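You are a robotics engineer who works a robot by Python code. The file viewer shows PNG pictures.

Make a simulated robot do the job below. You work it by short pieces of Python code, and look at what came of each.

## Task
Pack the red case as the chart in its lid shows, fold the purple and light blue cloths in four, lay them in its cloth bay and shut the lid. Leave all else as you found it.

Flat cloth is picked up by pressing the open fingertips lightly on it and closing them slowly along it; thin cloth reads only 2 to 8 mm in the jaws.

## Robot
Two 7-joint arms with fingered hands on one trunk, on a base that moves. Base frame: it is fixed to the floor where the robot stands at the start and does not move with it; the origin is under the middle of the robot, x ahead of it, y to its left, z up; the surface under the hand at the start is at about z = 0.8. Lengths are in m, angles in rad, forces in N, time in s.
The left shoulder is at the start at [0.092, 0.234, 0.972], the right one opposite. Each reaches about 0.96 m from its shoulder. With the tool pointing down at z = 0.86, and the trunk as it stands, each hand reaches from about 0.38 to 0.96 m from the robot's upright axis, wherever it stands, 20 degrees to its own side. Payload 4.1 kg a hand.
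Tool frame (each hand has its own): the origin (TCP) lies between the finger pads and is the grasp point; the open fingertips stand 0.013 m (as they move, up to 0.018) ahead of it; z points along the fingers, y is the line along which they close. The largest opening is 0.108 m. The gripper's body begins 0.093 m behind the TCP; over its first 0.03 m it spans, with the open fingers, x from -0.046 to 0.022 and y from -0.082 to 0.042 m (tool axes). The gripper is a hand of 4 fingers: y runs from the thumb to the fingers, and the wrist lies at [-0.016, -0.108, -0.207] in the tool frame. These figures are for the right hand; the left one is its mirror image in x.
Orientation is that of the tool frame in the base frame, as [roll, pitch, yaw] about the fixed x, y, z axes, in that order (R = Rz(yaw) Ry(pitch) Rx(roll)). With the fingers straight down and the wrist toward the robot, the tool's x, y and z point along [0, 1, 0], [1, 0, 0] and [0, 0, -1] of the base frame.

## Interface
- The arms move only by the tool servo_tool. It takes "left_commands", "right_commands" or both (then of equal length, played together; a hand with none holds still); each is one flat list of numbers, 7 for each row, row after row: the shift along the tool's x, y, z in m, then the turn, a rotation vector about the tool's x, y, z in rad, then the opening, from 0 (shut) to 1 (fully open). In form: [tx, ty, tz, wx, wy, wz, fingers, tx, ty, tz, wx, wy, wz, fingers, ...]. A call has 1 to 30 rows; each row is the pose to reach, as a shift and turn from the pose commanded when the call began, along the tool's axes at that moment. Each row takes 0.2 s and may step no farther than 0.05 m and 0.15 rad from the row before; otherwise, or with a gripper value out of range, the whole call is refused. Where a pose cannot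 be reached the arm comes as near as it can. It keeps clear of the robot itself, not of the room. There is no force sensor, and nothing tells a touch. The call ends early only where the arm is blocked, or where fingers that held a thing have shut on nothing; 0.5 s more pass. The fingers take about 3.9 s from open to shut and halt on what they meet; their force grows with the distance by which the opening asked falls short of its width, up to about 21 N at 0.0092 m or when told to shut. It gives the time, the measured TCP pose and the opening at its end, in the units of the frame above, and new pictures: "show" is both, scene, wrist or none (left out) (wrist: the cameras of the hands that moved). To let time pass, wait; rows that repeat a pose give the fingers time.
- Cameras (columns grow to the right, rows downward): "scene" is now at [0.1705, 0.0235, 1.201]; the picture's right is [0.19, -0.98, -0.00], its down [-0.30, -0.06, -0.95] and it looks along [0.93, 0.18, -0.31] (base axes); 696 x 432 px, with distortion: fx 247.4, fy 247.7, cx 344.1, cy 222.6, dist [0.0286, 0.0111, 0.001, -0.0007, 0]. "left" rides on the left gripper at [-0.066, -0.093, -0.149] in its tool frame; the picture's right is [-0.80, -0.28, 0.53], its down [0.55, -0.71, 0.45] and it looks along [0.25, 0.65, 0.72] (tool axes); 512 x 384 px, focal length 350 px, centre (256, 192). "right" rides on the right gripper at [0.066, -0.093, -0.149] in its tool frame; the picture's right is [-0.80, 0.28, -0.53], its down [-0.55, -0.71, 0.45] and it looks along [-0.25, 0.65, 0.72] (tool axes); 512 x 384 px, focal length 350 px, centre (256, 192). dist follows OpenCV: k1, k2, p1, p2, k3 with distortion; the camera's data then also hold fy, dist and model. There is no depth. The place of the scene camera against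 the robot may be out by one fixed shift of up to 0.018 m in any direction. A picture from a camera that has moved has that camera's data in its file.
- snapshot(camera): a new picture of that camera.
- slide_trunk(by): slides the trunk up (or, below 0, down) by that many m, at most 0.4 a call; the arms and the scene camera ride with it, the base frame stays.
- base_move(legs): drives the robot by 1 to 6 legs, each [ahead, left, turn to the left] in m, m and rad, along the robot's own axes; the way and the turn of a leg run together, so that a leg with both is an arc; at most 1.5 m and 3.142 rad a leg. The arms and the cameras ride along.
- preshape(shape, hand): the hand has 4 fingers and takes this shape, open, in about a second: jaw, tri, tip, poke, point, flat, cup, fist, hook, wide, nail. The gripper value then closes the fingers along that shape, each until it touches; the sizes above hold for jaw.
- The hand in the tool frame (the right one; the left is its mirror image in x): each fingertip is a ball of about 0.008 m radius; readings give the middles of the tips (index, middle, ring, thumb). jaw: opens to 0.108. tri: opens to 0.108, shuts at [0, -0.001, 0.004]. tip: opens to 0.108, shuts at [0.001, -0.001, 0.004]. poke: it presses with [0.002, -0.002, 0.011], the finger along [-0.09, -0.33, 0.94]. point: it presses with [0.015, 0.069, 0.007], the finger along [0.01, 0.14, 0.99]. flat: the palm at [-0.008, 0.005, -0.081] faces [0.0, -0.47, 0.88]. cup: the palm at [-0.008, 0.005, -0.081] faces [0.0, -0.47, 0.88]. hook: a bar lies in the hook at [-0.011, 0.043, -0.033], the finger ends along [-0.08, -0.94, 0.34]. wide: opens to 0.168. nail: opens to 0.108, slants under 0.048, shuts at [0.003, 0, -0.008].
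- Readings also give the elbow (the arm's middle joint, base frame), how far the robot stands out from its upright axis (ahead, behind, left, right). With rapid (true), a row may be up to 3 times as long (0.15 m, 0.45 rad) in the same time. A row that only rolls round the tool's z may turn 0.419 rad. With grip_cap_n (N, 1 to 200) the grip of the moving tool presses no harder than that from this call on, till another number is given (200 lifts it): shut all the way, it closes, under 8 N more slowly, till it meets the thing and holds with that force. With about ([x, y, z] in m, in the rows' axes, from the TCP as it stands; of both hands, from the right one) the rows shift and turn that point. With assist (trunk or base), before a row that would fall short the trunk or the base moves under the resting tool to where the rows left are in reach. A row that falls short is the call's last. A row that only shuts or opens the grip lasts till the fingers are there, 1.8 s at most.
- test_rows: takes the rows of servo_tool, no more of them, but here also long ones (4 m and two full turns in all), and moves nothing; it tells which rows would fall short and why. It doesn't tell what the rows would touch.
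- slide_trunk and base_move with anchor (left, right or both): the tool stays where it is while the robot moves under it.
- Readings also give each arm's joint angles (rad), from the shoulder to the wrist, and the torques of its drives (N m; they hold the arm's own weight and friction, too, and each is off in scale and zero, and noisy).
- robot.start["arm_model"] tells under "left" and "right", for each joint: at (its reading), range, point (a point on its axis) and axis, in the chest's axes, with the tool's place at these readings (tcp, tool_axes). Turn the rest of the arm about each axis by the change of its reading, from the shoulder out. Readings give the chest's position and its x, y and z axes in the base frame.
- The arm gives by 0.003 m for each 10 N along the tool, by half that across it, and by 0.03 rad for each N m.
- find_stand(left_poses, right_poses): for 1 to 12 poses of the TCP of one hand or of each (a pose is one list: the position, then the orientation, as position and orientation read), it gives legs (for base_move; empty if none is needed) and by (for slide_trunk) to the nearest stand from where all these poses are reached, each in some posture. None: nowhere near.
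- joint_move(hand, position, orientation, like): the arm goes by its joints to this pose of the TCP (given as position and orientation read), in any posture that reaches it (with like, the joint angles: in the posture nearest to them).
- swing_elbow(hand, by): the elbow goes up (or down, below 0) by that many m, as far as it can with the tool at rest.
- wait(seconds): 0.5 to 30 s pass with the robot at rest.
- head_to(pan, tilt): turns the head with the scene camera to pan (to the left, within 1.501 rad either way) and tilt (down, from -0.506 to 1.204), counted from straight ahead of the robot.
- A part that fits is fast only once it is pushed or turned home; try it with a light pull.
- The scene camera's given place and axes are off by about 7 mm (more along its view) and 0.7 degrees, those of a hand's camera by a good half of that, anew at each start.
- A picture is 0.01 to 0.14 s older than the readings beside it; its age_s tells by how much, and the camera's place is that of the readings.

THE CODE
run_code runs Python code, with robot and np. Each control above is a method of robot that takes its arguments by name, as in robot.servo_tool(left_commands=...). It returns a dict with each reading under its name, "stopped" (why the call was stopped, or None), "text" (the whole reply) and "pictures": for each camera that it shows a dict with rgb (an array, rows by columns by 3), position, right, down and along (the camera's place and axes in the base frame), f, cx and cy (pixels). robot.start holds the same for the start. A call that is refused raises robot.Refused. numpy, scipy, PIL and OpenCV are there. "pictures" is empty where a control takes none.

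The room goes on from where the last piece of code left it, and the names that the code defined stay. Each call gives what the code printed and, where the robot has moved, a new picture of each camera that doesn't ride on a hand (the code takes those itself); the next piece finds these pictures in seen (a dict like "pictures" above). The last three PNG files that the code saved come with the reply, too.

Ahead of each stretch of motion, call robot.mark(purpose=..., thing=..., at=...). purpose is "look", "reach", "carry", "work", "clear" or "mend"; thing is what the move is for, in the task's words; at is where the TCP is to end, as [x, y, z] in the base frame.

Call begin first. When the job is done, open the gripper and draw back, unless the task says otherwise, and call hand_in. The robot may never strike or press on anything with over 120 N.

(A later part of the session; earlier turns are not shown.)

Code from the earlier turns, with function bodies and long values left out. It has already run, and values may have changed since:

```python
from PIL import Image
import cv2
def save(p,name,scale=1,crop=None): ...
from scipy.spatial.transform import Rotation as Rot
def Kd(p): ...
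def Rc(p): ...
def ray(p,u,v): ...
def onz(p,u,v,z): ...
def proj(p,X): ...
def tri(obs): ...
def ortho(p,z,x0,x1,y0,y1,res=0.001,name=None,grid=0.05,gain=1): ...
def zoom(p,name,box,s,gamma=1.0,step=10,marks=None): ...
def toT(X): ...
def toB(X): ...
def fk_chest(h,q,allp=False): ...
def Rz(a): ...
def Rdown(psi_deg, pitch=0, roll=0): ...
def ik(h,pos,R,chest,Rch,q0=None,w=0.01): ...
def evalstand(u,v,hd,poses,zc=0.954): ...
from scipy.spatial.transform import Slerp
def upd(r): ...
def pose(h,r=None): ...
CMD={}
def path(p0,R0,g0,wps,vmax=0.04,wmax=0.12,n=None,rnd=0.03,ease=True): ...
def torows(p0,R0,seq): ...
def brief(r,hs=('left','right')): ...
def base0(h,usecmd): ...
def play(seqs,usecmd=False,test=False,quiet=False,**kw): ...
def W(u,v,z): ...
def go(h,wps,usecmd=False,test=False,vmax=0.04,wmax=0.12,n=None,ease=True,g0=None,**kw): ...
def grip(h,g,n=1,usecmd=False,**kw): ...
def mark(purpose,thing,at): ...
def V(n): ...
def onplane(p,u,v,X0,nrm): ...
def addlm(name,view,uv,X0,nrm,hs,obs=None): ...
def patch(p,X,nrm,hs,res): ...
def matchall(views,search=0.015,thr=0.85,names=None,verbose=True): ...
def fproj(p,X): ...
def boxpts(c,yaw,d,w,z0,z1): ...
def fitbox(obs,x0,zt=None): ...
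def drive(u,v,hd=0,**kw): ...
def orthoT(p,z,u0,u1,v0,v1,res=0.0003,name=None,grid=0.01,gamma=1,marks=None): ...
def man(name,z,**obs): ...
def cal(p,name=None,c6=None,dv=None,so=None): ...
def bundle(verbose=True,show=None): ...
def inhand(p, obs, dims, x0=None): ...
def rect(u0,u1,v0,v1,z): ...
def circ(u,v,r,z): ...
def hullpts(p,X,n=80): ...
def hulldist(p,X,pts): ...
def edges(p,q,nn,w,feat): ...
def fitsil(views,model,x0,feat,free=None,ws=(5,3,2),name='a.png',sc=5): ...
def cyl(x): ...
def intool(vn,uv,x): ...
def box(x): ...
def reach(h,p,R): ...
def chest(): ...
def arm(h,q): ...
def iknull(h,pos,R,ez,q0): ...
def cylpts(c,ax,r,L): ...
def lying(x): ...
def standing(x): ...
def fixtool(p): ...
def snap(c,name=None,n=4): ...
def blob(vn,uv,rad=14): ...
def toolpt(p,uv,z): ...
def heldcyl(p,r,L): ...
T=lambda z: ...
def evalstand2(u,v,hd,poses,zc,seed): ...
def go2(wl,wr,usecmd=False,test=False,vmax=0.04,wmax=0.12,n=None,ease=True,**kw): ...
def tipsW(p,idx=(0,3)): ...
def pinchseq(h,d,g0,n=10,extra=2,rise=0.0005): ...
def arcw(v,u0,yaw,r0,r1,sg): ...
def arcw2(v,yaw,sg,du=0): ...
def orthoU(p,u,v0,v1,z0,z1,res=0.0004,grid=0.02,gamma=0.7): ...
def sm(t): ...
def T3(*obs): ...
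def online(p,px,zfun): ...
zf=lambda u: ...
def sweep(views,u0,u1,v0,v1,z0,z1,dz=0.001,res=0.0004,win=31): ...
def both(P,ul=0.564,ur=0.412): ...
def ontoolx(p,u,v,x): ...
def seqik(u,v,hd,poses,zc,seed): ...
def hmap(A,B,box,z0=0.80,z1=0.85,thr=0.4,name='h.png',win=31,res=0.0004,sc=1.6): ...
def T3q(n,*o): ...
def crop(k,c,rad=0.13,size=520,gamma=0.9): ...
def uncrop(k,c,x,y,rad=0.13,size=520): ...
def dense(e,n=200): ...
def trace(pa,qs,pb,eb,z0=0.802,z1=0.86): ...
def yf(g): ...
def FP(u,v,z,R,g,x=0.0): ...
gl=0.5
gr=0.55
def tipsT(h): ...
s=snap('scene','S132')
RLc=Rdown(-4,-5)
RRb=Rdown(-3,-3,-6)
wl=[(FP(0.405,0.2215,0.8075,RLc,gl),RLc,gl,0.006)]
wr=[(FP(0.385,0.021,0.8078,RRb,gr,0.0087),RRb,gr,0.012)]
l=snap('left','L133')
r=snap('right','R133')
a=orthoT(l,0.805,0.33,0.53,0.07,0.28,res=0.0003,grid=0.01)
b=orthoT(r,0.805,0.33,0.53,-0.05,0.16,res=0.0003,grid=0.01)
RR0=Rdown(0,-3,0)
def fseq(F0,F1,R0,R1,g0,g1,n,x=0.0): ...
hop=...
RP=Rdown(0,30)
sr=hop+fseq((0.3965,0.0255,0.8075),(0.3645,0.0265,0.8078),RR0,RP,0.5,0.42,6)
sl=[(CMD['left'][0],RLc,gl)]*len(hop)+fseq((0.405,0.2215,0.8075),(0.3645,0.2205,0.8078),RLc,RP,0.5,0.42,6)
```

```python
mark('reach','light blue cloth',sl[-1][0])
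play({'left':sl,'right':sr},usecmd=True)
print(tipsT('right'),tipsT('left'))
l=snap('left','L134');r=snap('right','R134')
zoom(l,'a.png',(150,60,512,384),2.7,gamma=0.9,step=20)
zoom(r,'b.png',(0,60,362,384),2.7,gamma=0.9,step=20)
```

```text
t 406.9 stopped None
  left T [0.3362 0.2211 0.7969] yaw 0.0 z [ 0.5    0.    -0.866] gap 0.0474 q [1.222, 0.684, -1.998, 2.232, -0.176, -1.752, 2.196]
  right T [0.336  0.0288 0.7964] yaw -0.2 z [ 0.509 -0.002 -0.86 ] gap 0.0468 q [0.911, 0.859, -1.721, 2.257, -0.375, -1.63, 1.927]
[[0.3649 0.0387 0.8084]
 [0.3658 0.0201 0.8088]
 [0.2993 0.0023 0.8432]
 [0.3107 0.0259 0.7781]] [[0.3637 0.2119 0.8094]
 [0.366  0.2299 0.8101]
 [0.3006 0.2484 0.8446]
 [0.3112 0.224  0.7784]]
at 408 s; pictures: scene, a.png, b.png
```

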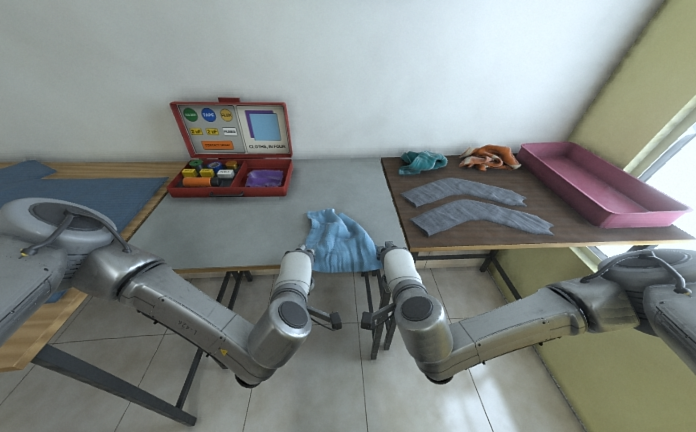

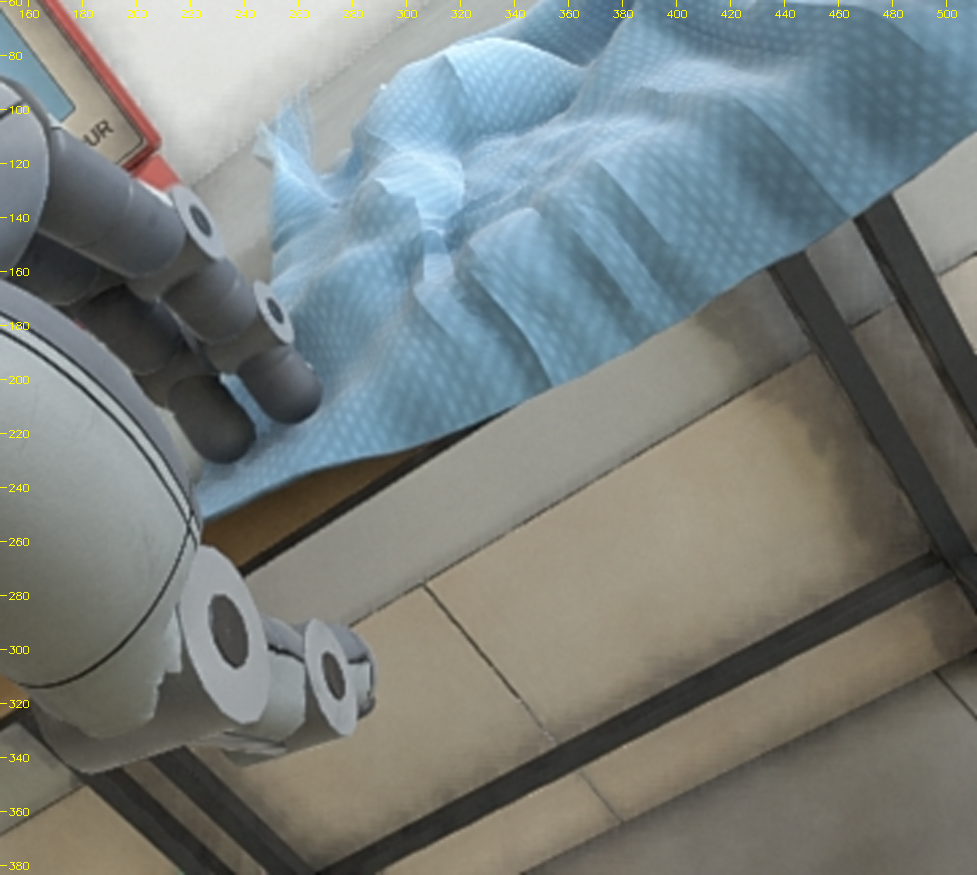

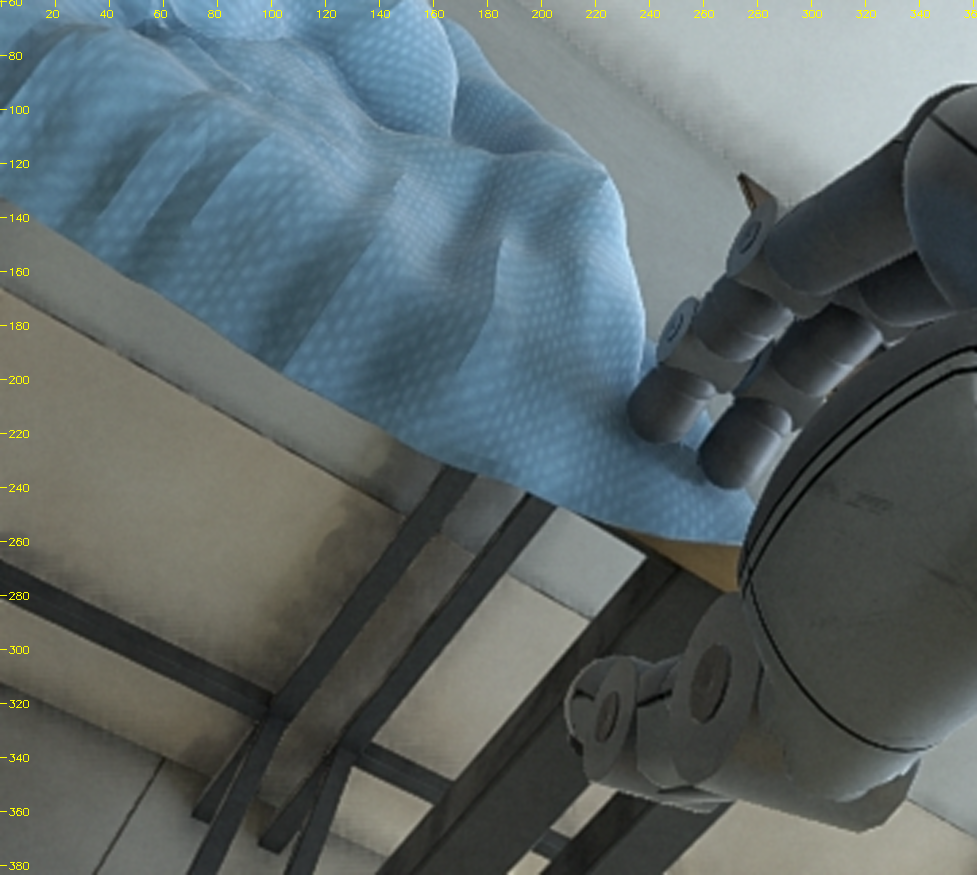

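```python
for z in (0.802,0.807,0.812): print(z,toT(onz(l,262,235,z)).round(4),toT(onz(r,248,259,z)).round(4))
RQ=Rdown(0,27)
sl=fseq((0.3645,0.2205,0.8078),(0.3615,0.2205,0.8082),RP,RQ,0.42,0.0,10);sl+=[sl[-1]]*3
sr=fseq((0.3645,0.0265,0.8078),(0.3615,0.0265,0.8082),RP,RQ,0.42,0.0,10);sr+=[sr[-1]]*3
mark('work','light blue cloth',sl[-1][0])
play({'left':sl,'right':sr},usecmd=True,grip_cap_n=10)
print(tipsT('right'),tipsT('left'))
l=snap('left','L135',n=1);r=snap('right','R135',n=1)
zoom(l,'a.png',(150,100,400,330),4,gamma=0.9,step=20)
zoom(r,'b.png',(110,100,360,330),4,gamma=0.9,step=20)
```

```text
0.802 [0.3392 0.2129 0.802 ] [0.3316 0.0306 0.802 ]
0.807 [0.3283 0.2091 0.807 ] [0.322  0.0345 0.807 ]
0.812 [0.3173 0.2053 0.812 ] [0.3123 0.0384 0.812 ]
t 410.9 stopped None
  left T [0.3523 0.221  0.8101] yaw 0.0 z [ 0.461  0.004 -0.888] gap 0.0 q [1.255, 0.717, -1.943, 2.238, -0.089, -1.684, 2.159]
  right T [0.3508 0.0282 0.8076] yaw -0.1 z [ 0.459 -0.003 -0.889] gap 0.0 q [0.962, 0.883, -1.684, 2.271, -0.25, -1.587, 1.909]
[[0.356  0.0381 0.8054]
 [0.3592 0.0177 0.807 ]
 [0.3158 0.0014 0.8564]
 [0.348  0.029  0.8005]] [[0.3585 0.211  0.8075]
 [0.3608 0.2309 0.8094]
 [0.3186 0.2481 0.8613]
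 [0.3479 0.22   0.8016]]
at 411 s; pictures: scene, a.png, b.png
```

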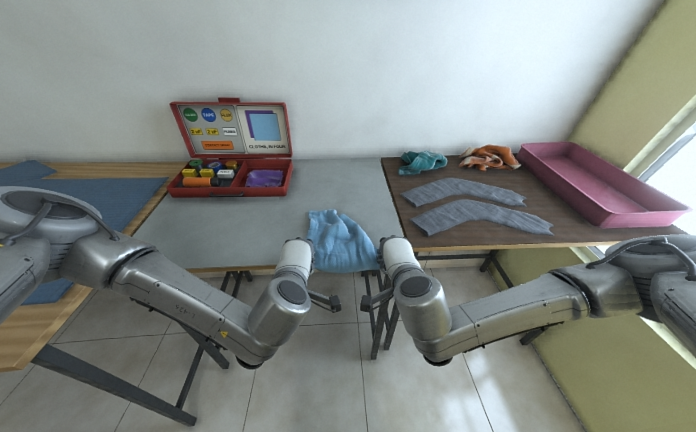

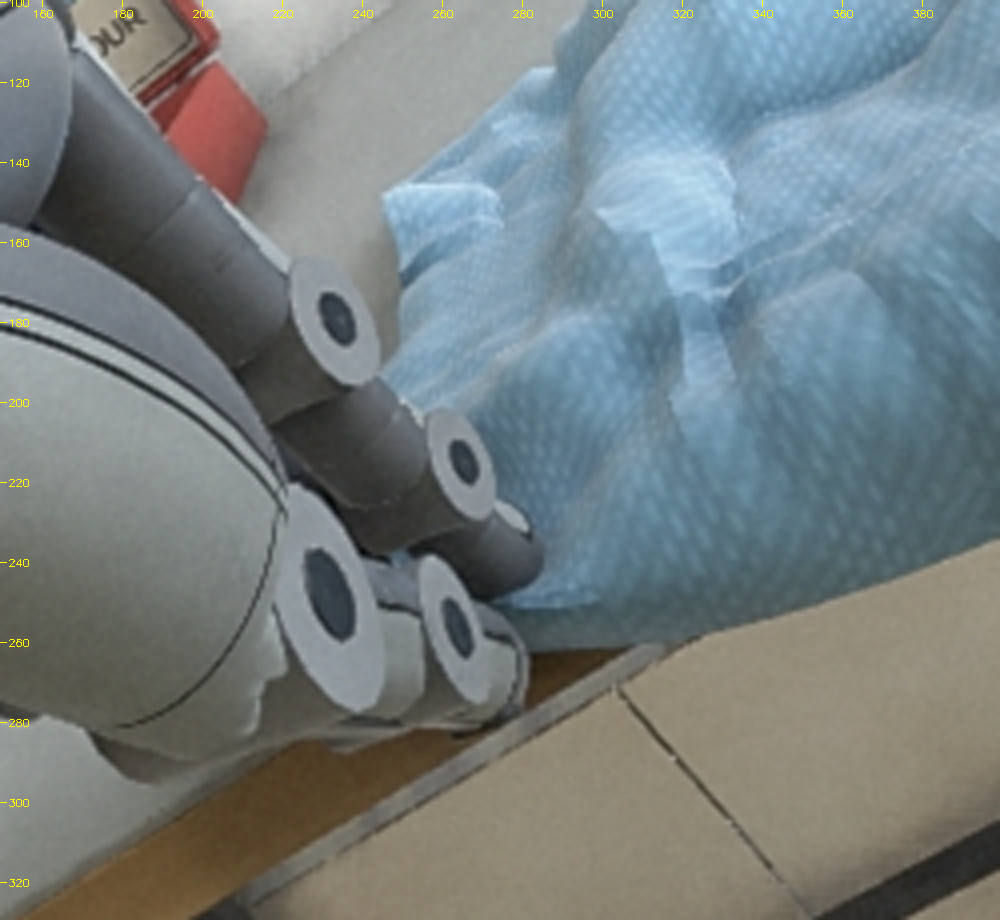

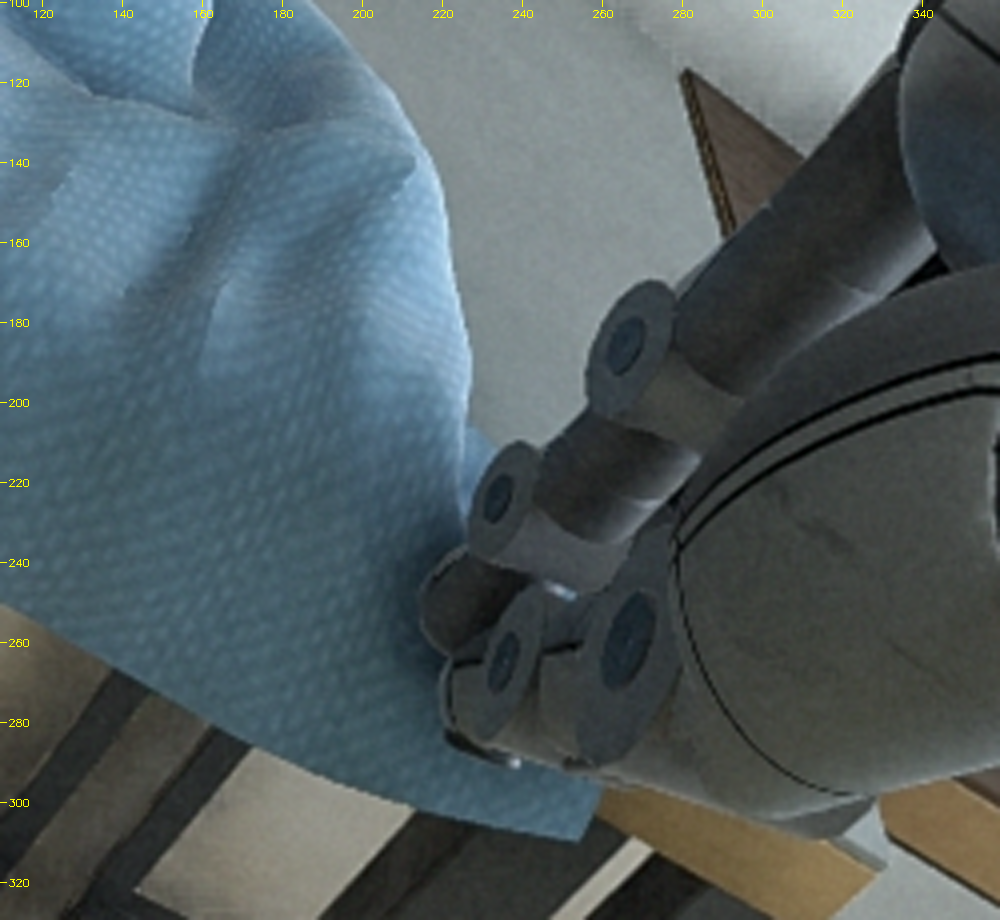

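```python
def onv(p,u,v,vv):
    d=ray(p,u,v);d=d[1] if isinstance(d,tuple) else d
    o=toT(p['position']);dd=toT(p['position']+d)-o;t=(vv-o[1])/dd[1];return (o+t*dd).round(4)
def onu(p,u,v,uu):
    d=ray(p,u,v);d=d[1] if isinstance(d,tuple) else d
    o=toT(p['position']);dd=toT(p['position']+d)-o;t=(uu-o[0])/dd[0];return (o+t*dd).round(4)
l=snap('left','L136');r=snap('right','R136');s=snap('scene','S136')
for vv in (0.0,0.003,0.007): print(onv(r,254,309,vv))
for uu in (0.335,0.345,0.355): print(uu,onu(r,254,309,uu),onu(r,200,298,uu),onu(r,120,254,uu),'L',onu(l,300,261,uu),onu(l,380,241,uu))
print('table face',onu(r,262,298,0.36),onu(r,300,322,0.36),onu(l,240,300,0.36))
Image.fromarray(np.hstack([cv2.resize(x['rgb'],None,fx=1.5,fy=1.5,interpolation=cv2.INTER_CUBIC) for x in (l,r)])).save('lr.png')
zoom(l,'a.png',(220,200,330,290),9,gamma=0.9,step=10)
zoom(s,'b.png',(280,195,410,295),8,gamma=0.9,step=10)
```

```text
[0.3616 0.     0.7775]
[0.3563 0.003  0.7815]
[0.3493 0.007  0.7869]
0.335 [0.335  0.0152 0.7978] [0.335  0.0405 0.7875] [0.335  0.0839 0.7871] L [0.335  0.2001 0.8016] [0.335  0.1636 0.7881]
0.345 [0.345  0.0095 0.7902] [0.345  0.0367 0.7791] [0.345  0.0834 0.7786] L [0.345  0.2032 0.7948] [0.345  0.1641 0.7803]
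0.355 [0.355  0.0038 0.7825] [0.355  0.0328 0.7706] [0.355  0.0828 0.7702] L [0.355  0.2063 0.788 ] [0.355  0.1646 0.7725]
table face [0.36   0.0022 0.7882] [ 0.36   -0.0274  0.7873] [0.36   0.253  0.7829]
at 414 s; pictures: lr.png, a.png, b.png
```

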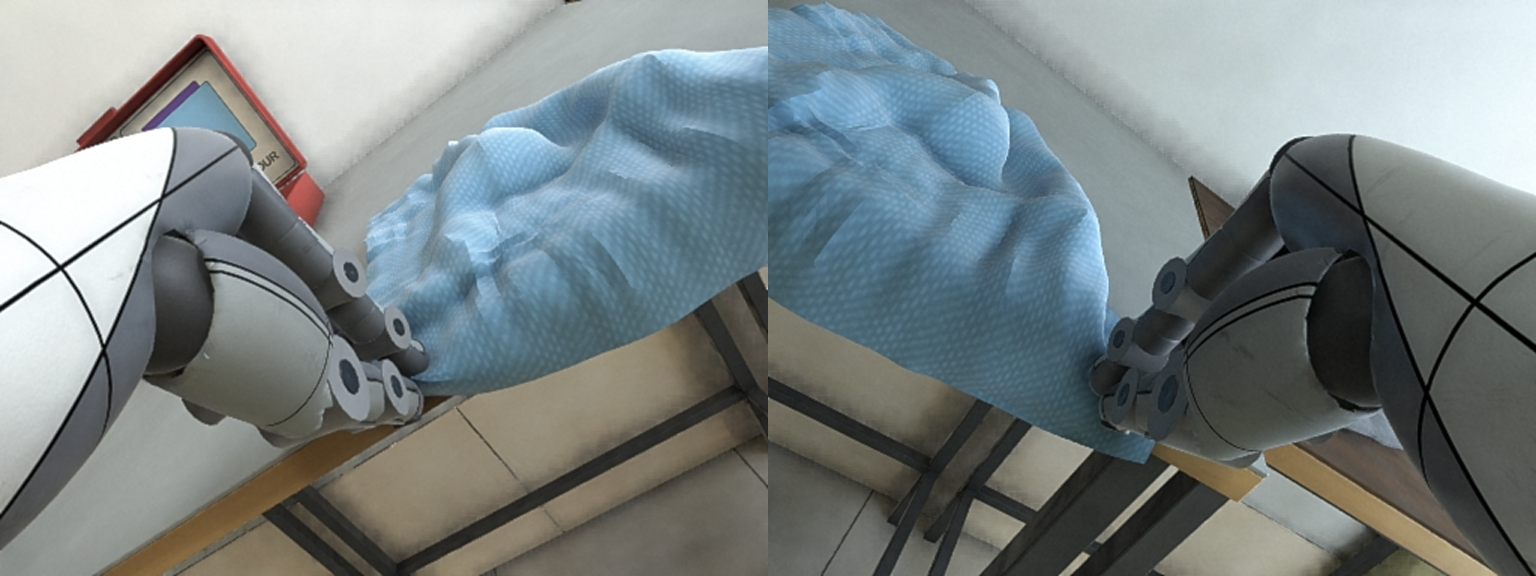

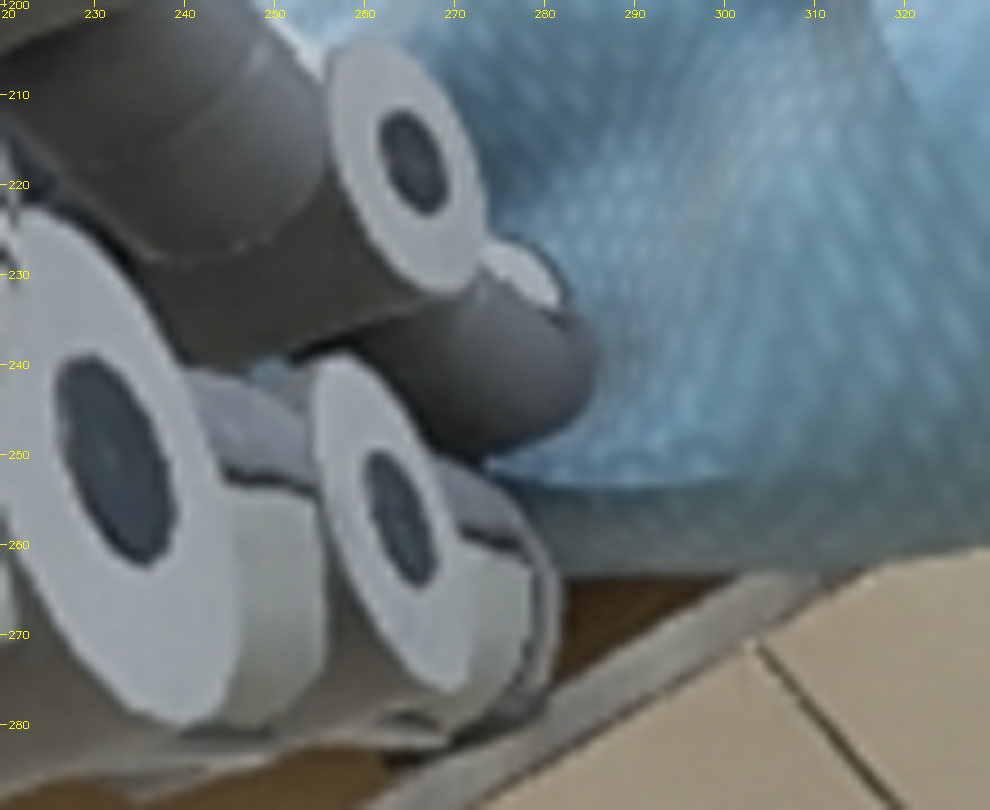

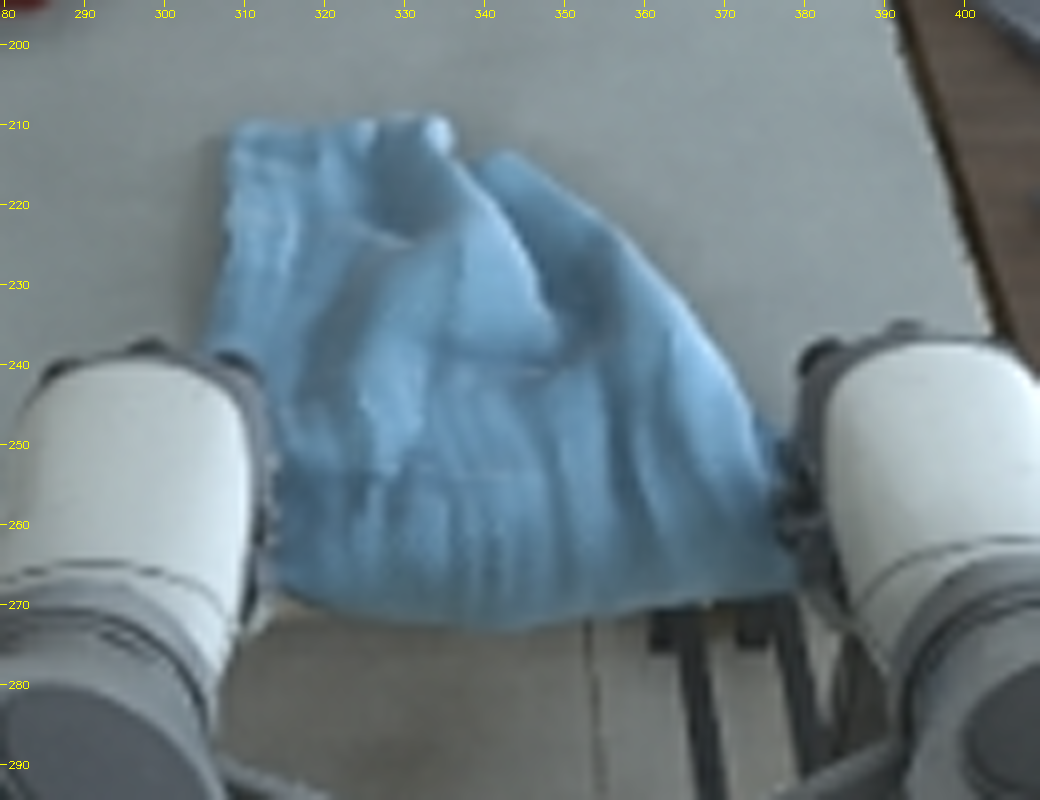

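```python
def seq2(vl,vr,keys):
    # keys: list of (Fu,Fz,pitch,g,n,spread)
    out={}
    for h,v,sg in(('left',vl,1),('right',vr,-1)):
        sq=[]
        for a,b in zip(keys[:-1],keys[1:]):
            sq+=fseq((a[0],v+sg*a[5],a[1]),(b[0],v+sg*b[5],b[1]),Rdown(0,a[2]),Rdown(0,b[2]),a[3],b[3],b[4])
        out[h]=sq
    return out
keys=[(0.3615,0.8082,27,0.0,0,0),(0.366,0.8080,29,0.24,5,0),(0.391,0.8077,31,0.44,5,0.004)]
sq=seq2(0.2205,0.0265,keys)
for p,R,g in sq['right']: print(toT(p+R@[0,yf(g),0.0042]).round(4),toT(p+R@[0,-yf(g)-0.001,0.003]).round(4))
k2=keys+[(0.388,0.8077,31,0.26,3,0.004),(0.372,0.8078,42,0.14,5,0.003),(0.3635,0.8085,42,0.0,4,0.003)]
t=play(seq2(0.2205,0.0265,k2),usecmd=True,test=True)
```

```text
[0.3624 0.0265 0.8082] [0.3422 0.0265 0.799 ]
[0.3633 0.0265 0.8081] [0.3386 0.0265 0.7965]
[0.3642 0.0265 0.8081] [0.3351 0.0265 0.7938]
[0.3651 0.0265 0.808 ] [0.3316 0.0265 0.7911]
[0.366  0.0265 0.808 ] [0.3281 0.0265 0.7884]
[0.371  0.0257 0.8079] [0.3295 0.0257 0.7859]
[0.376  0.0249 0.8079] [0.3309 0.0249 0.7835]
[0.381  0.0241 0.8078] [0.3324 0.0241 0.7809]
[0.386  0.0233 0.8078] [0.3339 0.0233 0.7784]
[0.391  0.0225 0.8077] [0.3355 0.0225 0.7757]
22 rows: every row is in reach
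left fingertips at the last pose, as now bent (base frame): [[0.417, 0.042, 0.804], [0.426, 0.06, 0.806], [0.381, 0.1, 0.855], [0.413, 0.054, 0.797]]
right fingertips at the last pose, as now bent (base frame): [[0.34, -0.119, 0.804], [0.331, -0.136, 0.806], [0.274, -0.129, 0.855], [0.332, -0.124, 0.799]]
at 416 s; pictures: scene
```

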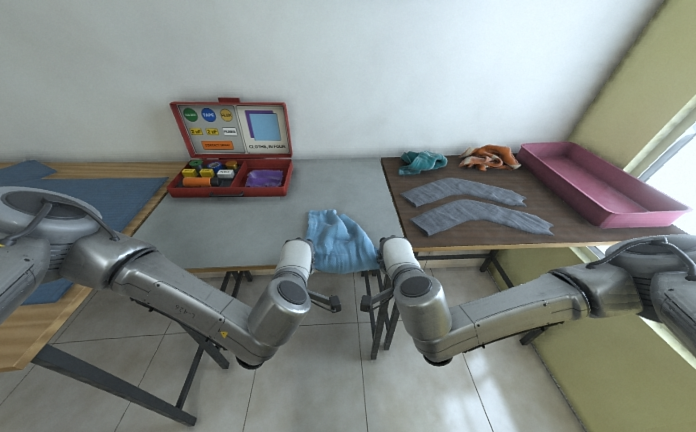

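```python
mark('mend','light blue cloth',sq['left'][-1][0])
play(sq,usecmd=True)
print(tipsT('right'),tipsT('left'))
l=snap('left','L137');r=snap('right','R137')
zoom(l,'a.png',(150,60,512,384),2.7,gamma=0.9,step=20)
zoom(r,'b.png',(0,60,362,384),2.7,gamma=0.9,step=20)
a=orthoT(l,0.803,0.32,0.45,0.10,0.28,res=0.00025,grid=0.01)
b=orthoT(r,0.803,0.32,0.45,-0.03,0.15,res=0.00025,grid=0.01)
Image.fromarray(np.hstack([a,b])).save('o.png')
```

```text
t 418.9 stopped None
  left T [0.3619 0.2253 0.7954] yaw -0.2 z [ 0.52   0.005 -0.854] gap 0.048 q [1.23, 0.7, -1.986, 2.169, -0.183, -1.686, 2.19]
  right T [0.3613 0.0239 0.7948] yaw -0.1 z [ 0.526 -0.005 -0.851] gap 0.0474 q [0.939, 0.871, -1.717, 2.197, -0.363, -1.566, 1.95]
[[ 0.3904  0.0344  0.8076]
 [ 0.3956  0.0153  0.8104]
 [ 0.3243 -0.0026  0.8421]
 [ 0.3362  0.0208  0.7756]] [[0.3934 0.2163 0.8099]
 [0.3923 0.2353 0.8094]
 [0.3242 0.2521 0.8435]
 [0.3355 0.2285 0.7761]]
at 419 s; pictures: scene, a.png, b.png, o.png
```

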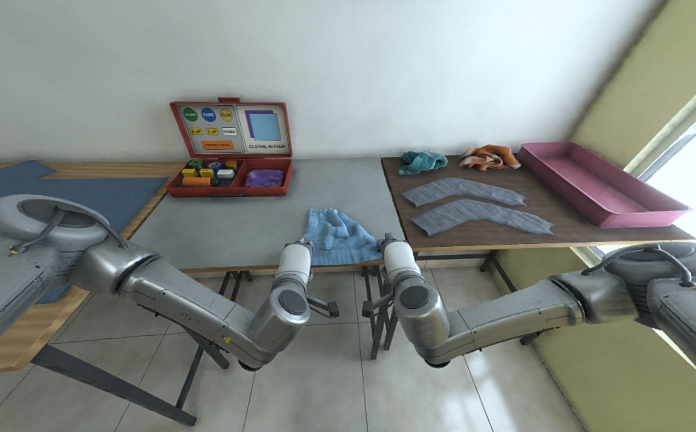

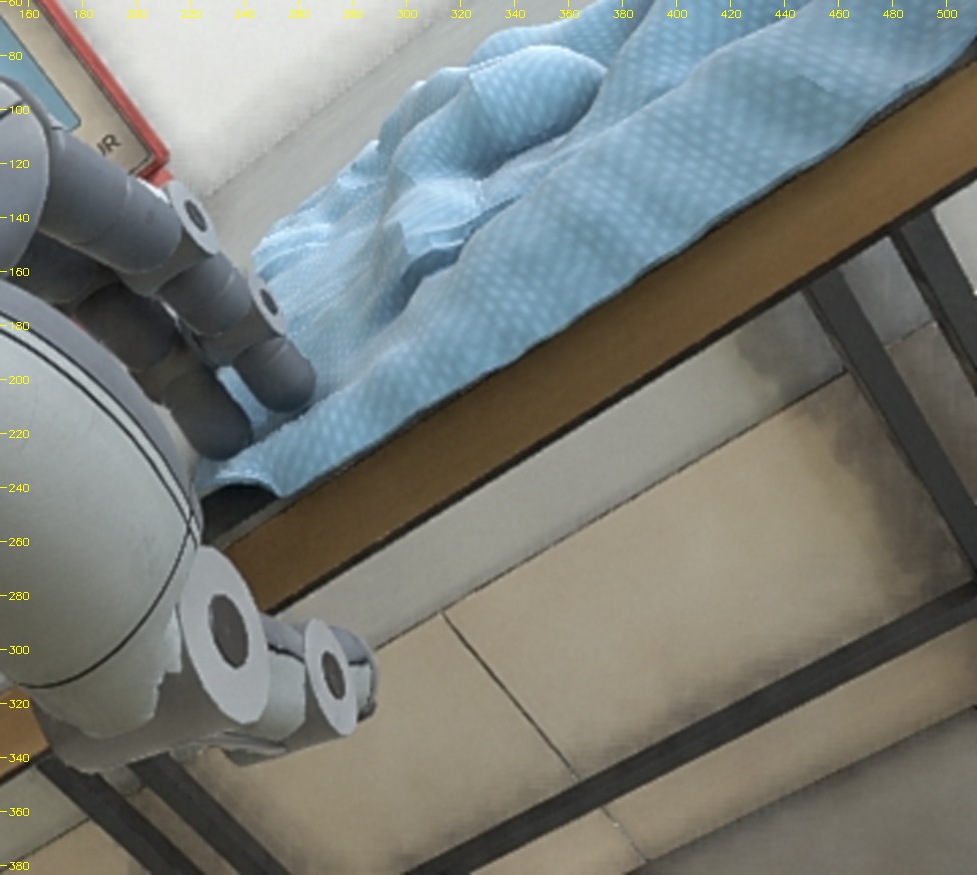

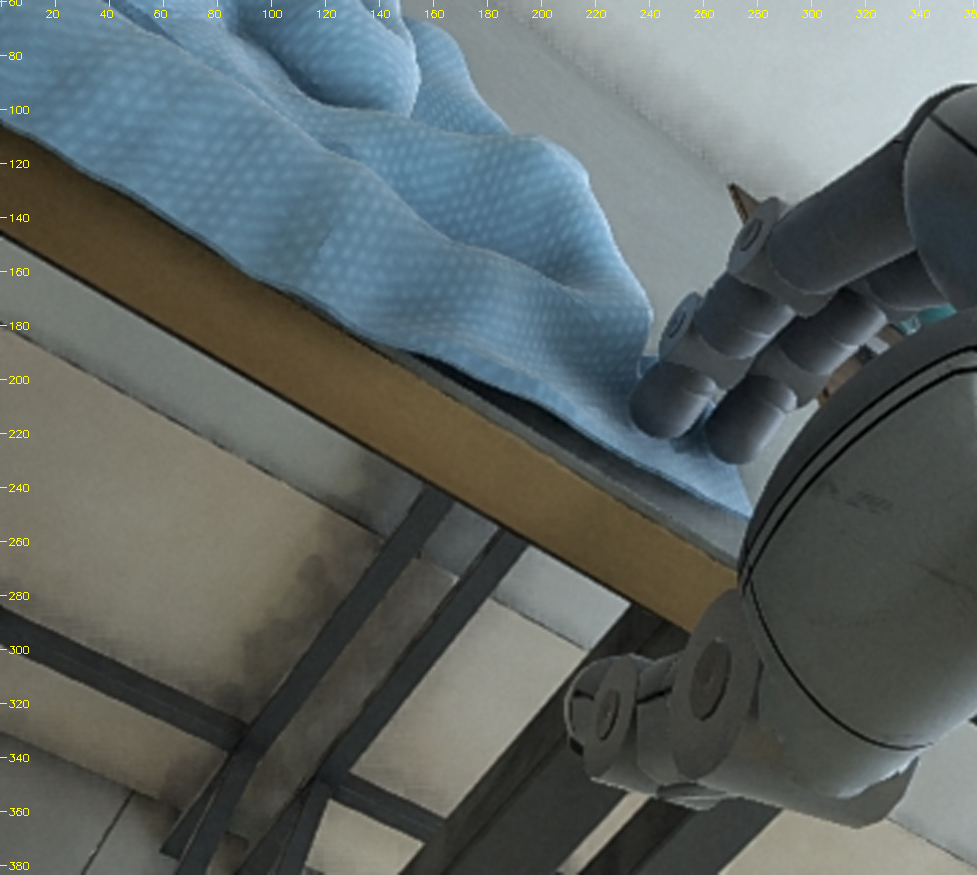

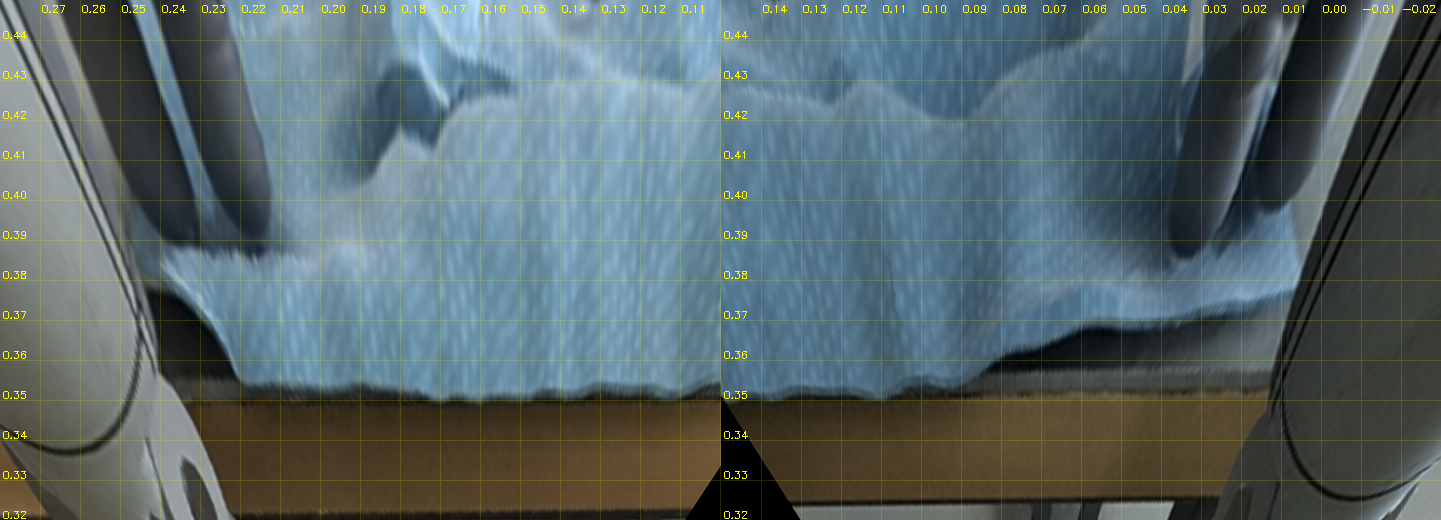

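```python
keys=[(0.391,0.8077,31,0.44,0,0.004),(0.384,0.8075,45,0.35,3,0.004),(0.370,0.8075,48,0.16,5,0.004)]
sq=seq2(0.2205,0.0265,keys)
for p,R,g in sq['right']: print(toT(p+R@[0,yf(g),0.0042]).round(4),toT(p+R@[0,-yf(g)-0.001,0.003]).round(4))
t=play(sq,usecmd=True,test=True)
if 'every row is in reach' in t['text']:
    mark('mend','light blue cloth',sq['left'][-1][0])
    play(sq,usecmd=True)
    print(tipsT('right'),tipsT('left'))
    l=snap('left','L138');r=snap('right','R138')
    zoom(l,'a.png',(150,100,400,330),4,gamma=0.9,step=20)
    zoom(r,'b.png',(110,100,360,330),4,gamma=0.9,step=20)
```

```text
[0.3887 0.0225 0.8076] [0.3385 0.0225 0.7731]
[0.3863 0.0225 0.8076] [0.3416 0.0225 0.7712]
[0.384  0.0225 0.8075] [0.3446 0.0225 0.7698]
[0.3812 0.0225 0.8075] [0.3451 0.0225 0.7723]
[0.3784 0.0225 0.8075] [0.3455 0.0225 0.7749]
[0.3756 0.0225 0.8075] [0.3458 0.0225 0.7775]
[0.3728 0.0225 0.8075] [0.3461 0.0225 0.7802]
[0.37   0.0225 0.8075] [0.3463 0.0225 0.7829]
8 rows: every row is in reach
left fingertips at the last pose, as now bent (base frame): [[0.437, 0.035, 0.82], [0.445, 0.053, 0.819], [0.384, 0.099, 0.832], [0.402, 0.065, 0.772]]
right fingertips at the last pose, as now bent (base frame): [[0.359, -0.129, 0.818], [0.353, -0.147, 0.822], [0.276, -0.131, 0.832], [0.315, -0.123, 0.772]]
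t 421.0 stopped None
  left T [0.3557 0.2251 0.7993] yaw 0.1 z [ 0.744  0.003 -0.668] gap 0.0183 q [1.049, 0.646, -1.955, 2.039, -0.571, -1.822, 2.119]
  right T [0.3555 0.0246 0.7983] yaw -0.1 z [ 0.748 -0.004 -0.664] gap 0.017 q [0.857, 0.813, -1.782, 2.068, -0.733, -1.665, 2.019]
[[ 0.3703  0.0346  0.8069]
 [ 0.3712  0.0152  0.8084]
 [ 0.3052 -0.002   0.8322]
 [ 0.3461  0.0252  0.7837]] [[0.3672 0.2163 0.8071]
 [0.3684 0.2356 0.8096]
 [0.3045 0.252  0.8366]
 [0.3507 0.2236 0.7944]]
at 421 s; pictures: scene, a.png, b.png
```

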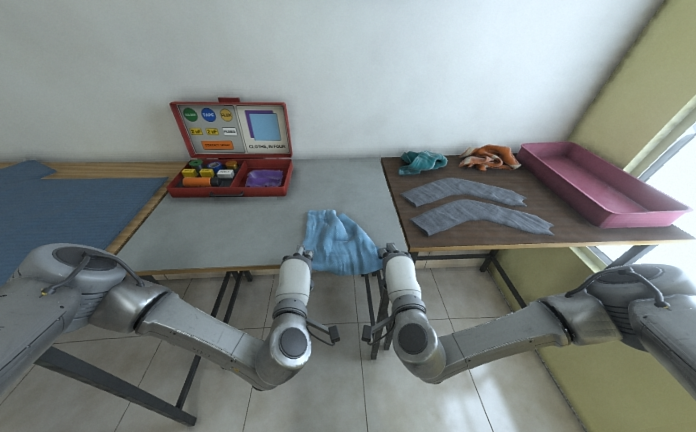

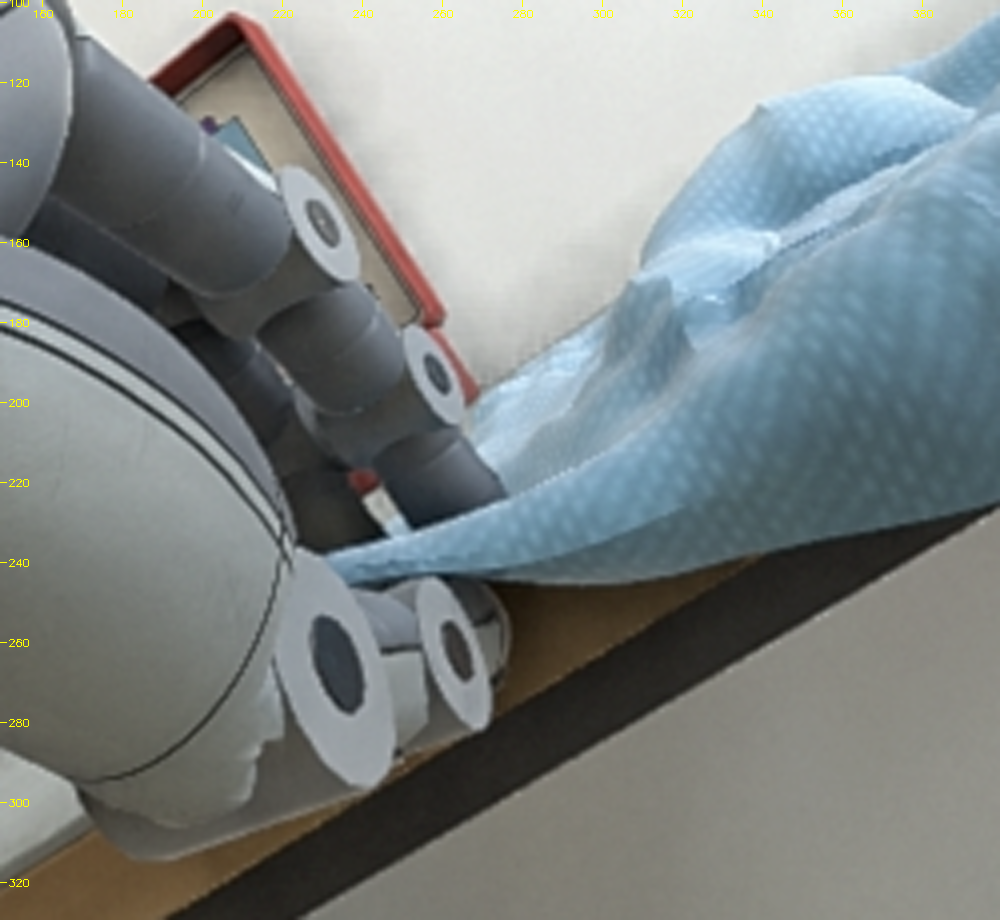

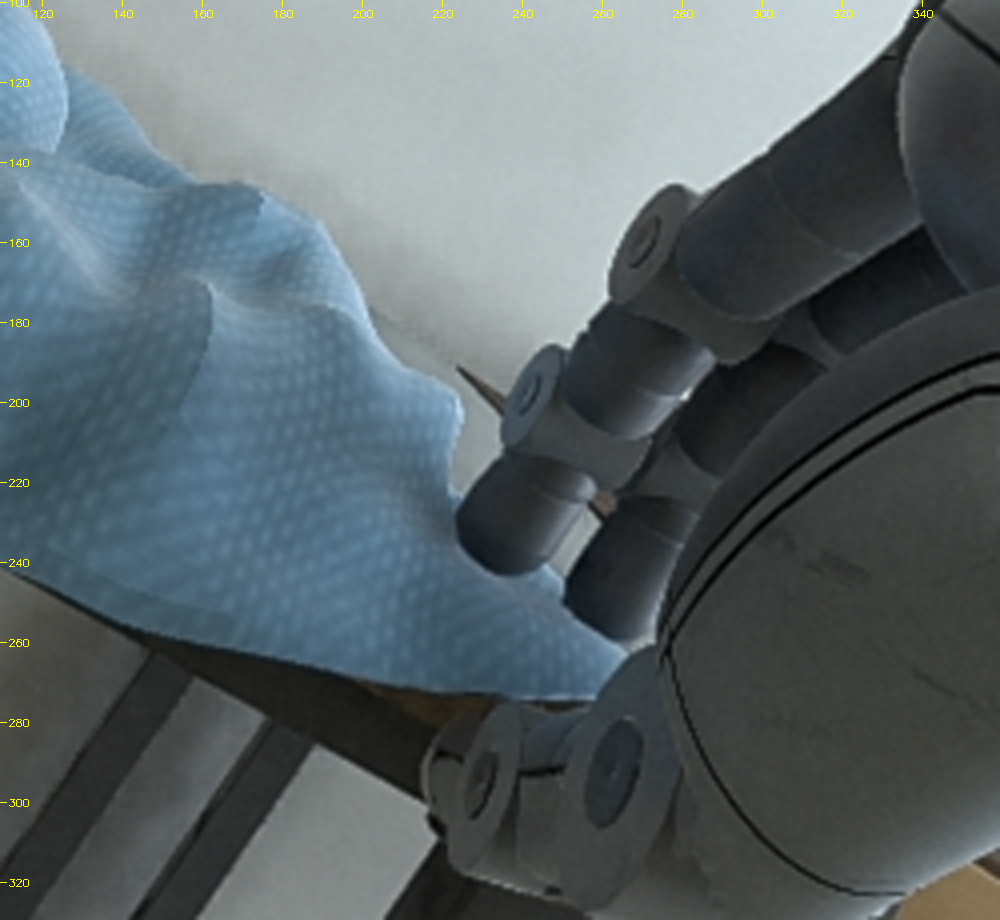

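```python
keys=[(0.370,0.8075,48,0.16,0,0.004),(0.3675,0.8078,41,0.10,2,0.004),(0.3635,0.8085,39,0.0,3,0.004)]
sq=seq2(0.2205,0.0265,keys)
for h in sq: sq[h]+=[sq[h][-1]]*3
mark('work','light blue cloth',sq['left'][-1][0])
play(sq,usecmd=True,grip_cap_n=10)
print(tipsT('right'),tipsT('left'))
l=snap('left','L139',n=1);r=snap('right','R139',n=1)
zoom(l,'a.png',(150,100,400,330),4,gamma=0.9,step=20)
zoom(r,'b.png',(110,100,360,330),4,gamma=0.9,step=20)
```

```text
t 424.0 stopped None
  left T [0.3553 0.2243 0.8067] yaw -0.0 z [ 0.633  0.005 -0.774] gap 0.0065 q [1.079, 0.689, -1.888, 2.142, -0.403, -1.763, 2.065]
  right T [0.3539 0.0241 0.8062] yaw 0.0 z [ 0.638 -0.006 -0.77 ] gap 0.0059 q [0.902, 0.853, -1.745, 2.18, -0.541, -1.634, 1.962]
[[ 0.3645  0.0334  0.8094]
 [ 0.3619  0.0139  0.8087]
 [ 0.3042 -0.0029  0.8572]
 [ 0.3506  0.026   0.8026]] [[0.3664 0.2152 0.8095]
 [0.3637 0.2342 0.8106]
 [0.3066 0.2518 0.8587]
 [0.3523 0.2222 0.8031]]
at 424 s; pictures: scene, a.png, b.png
```

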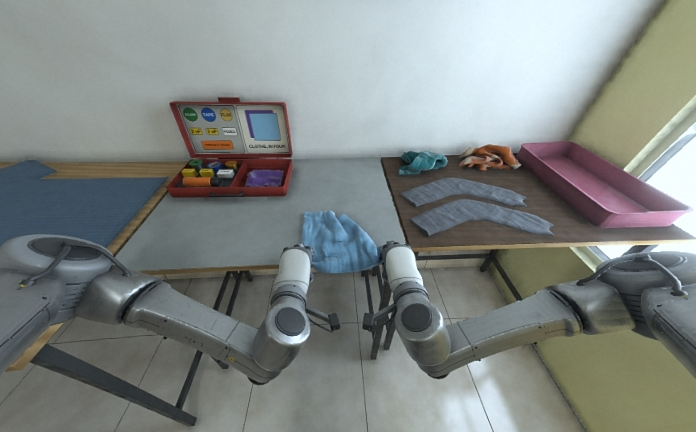

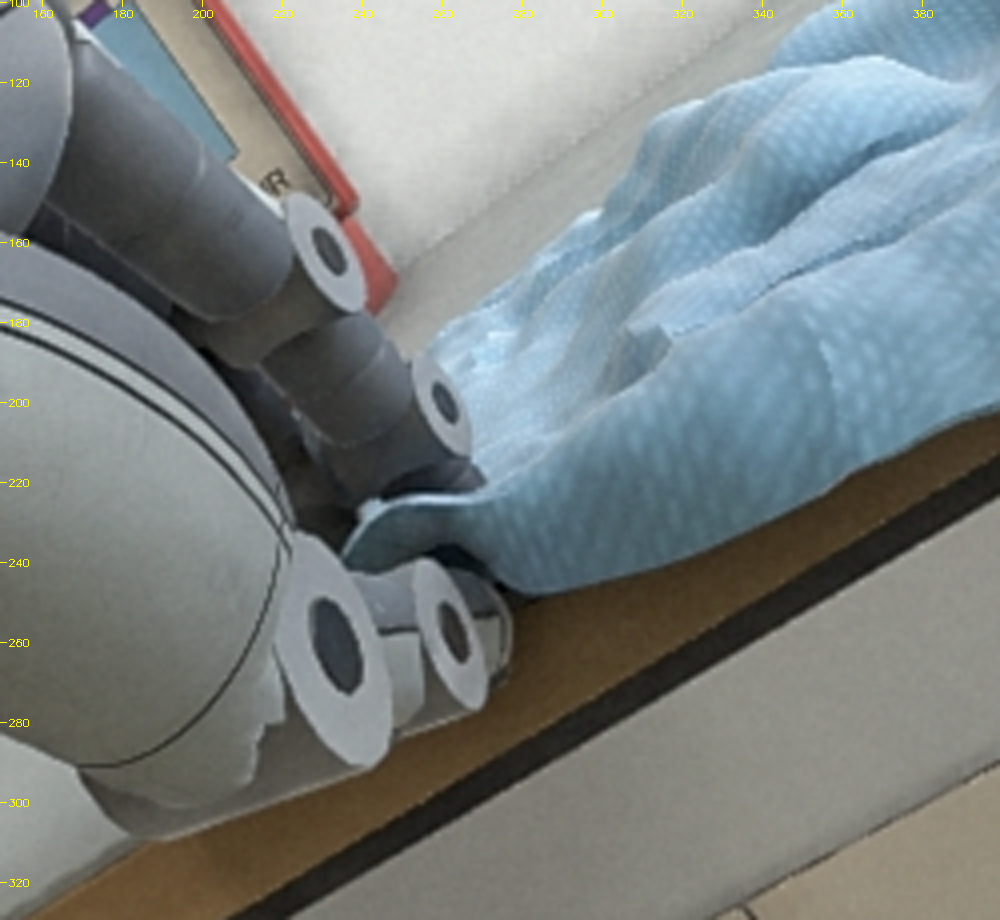

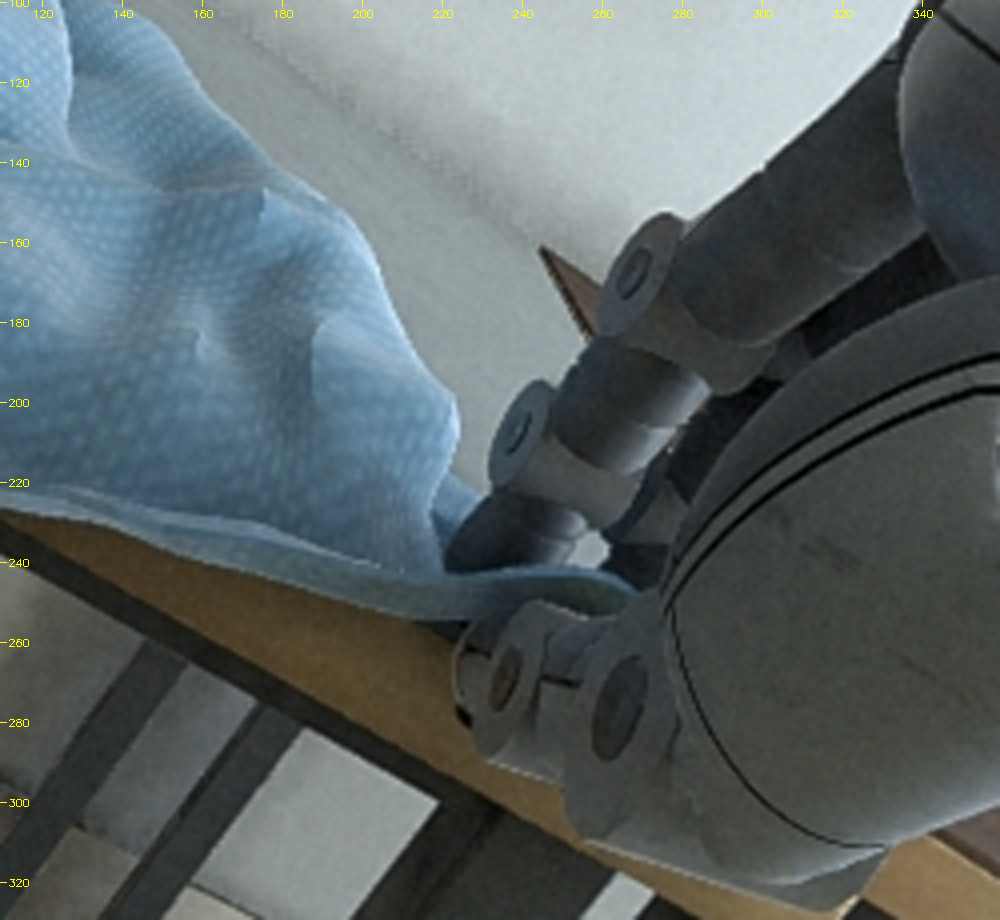

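```python
def both(wps,vl,vr,usecmd=True,test=False,vmax=0.03,wmax=0.13,**kw):
    # wps: (u,z,pitch,g,dv[,speed])
    w={}
    for h,v in(('left',vl),('right',vr)):
        w[h]=[(W(a[0],v+a[4],a[1]),Rdown(0,a[2]),a[3],a[5] if len(a)>5 else vmax) for a in wps]
    return go2(w['left'],w['right'],usecmd=usecmd,test=test,wmax=wmax,**kw)
wps=[(0.352,0.83,33,0,0,0.012),(0.36,0.93,10,0,0.012),(0.345,1.03,-8,0,0.025),(0.30,1.07,-15,0,0.03)]
t=both(wps,0.2245,0.0235,test=True)
if 'every row is in reach' in t['text']:
    mark('work','light blue cloth',W(0.30,0.2545,1.07))
    both(wps,0.2245,0.0235,grip_cap_n=8)
    l=snap('left','L140',n=1);r=snap('right','R140',n=1);s=snap('scene','S140',n=1)
    Image.fromarray(np.hstack([cv2.resize(x['rgb'],None,fx=1.5,fy=1.5,interpolation=cv2.INTER_CUBIC) for x in (l,r)])).save('lr.png')
    zoom(s,'b.png',(240,80,440,300),4.5,gamma=0.9,step=20)
```

```text
13 rows: every row is in reach
left fingertips at the last pose, as now bent (base frame): [[0.383, 0.093, 1.063], [0.39, 0.11, 1.065], [0.402, 0.123, 1.139], [0.373, 0.105, 1.07]]
right fingertips at the last pose, as now bent (base frame): [[0.305, -0.07, 1.062], [0.295, -0.086, 1.064], [0.293, -0.104, 1.139], [0.29, -0.071, 1.069]]
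t 427.1 stopped None
  left T [0.2999 0.2541 1.0691] yaw -0.1 z [-0.256  0.002 -0.967] gap 0.004 q [1.679, 1.065, -1.161, 2.328, 1.564, -1.585, 1.627]
  right T [0.2971 0.0572 1.0686] yaw 0.0 z [-0.247  0.002 -0.969] gap 0.0053 q [1.581, 1.016, -1.033, 2.342, 1.536, -1.693, 1.663]
at 427 s; pictures: scene, lr.png, b.png
```

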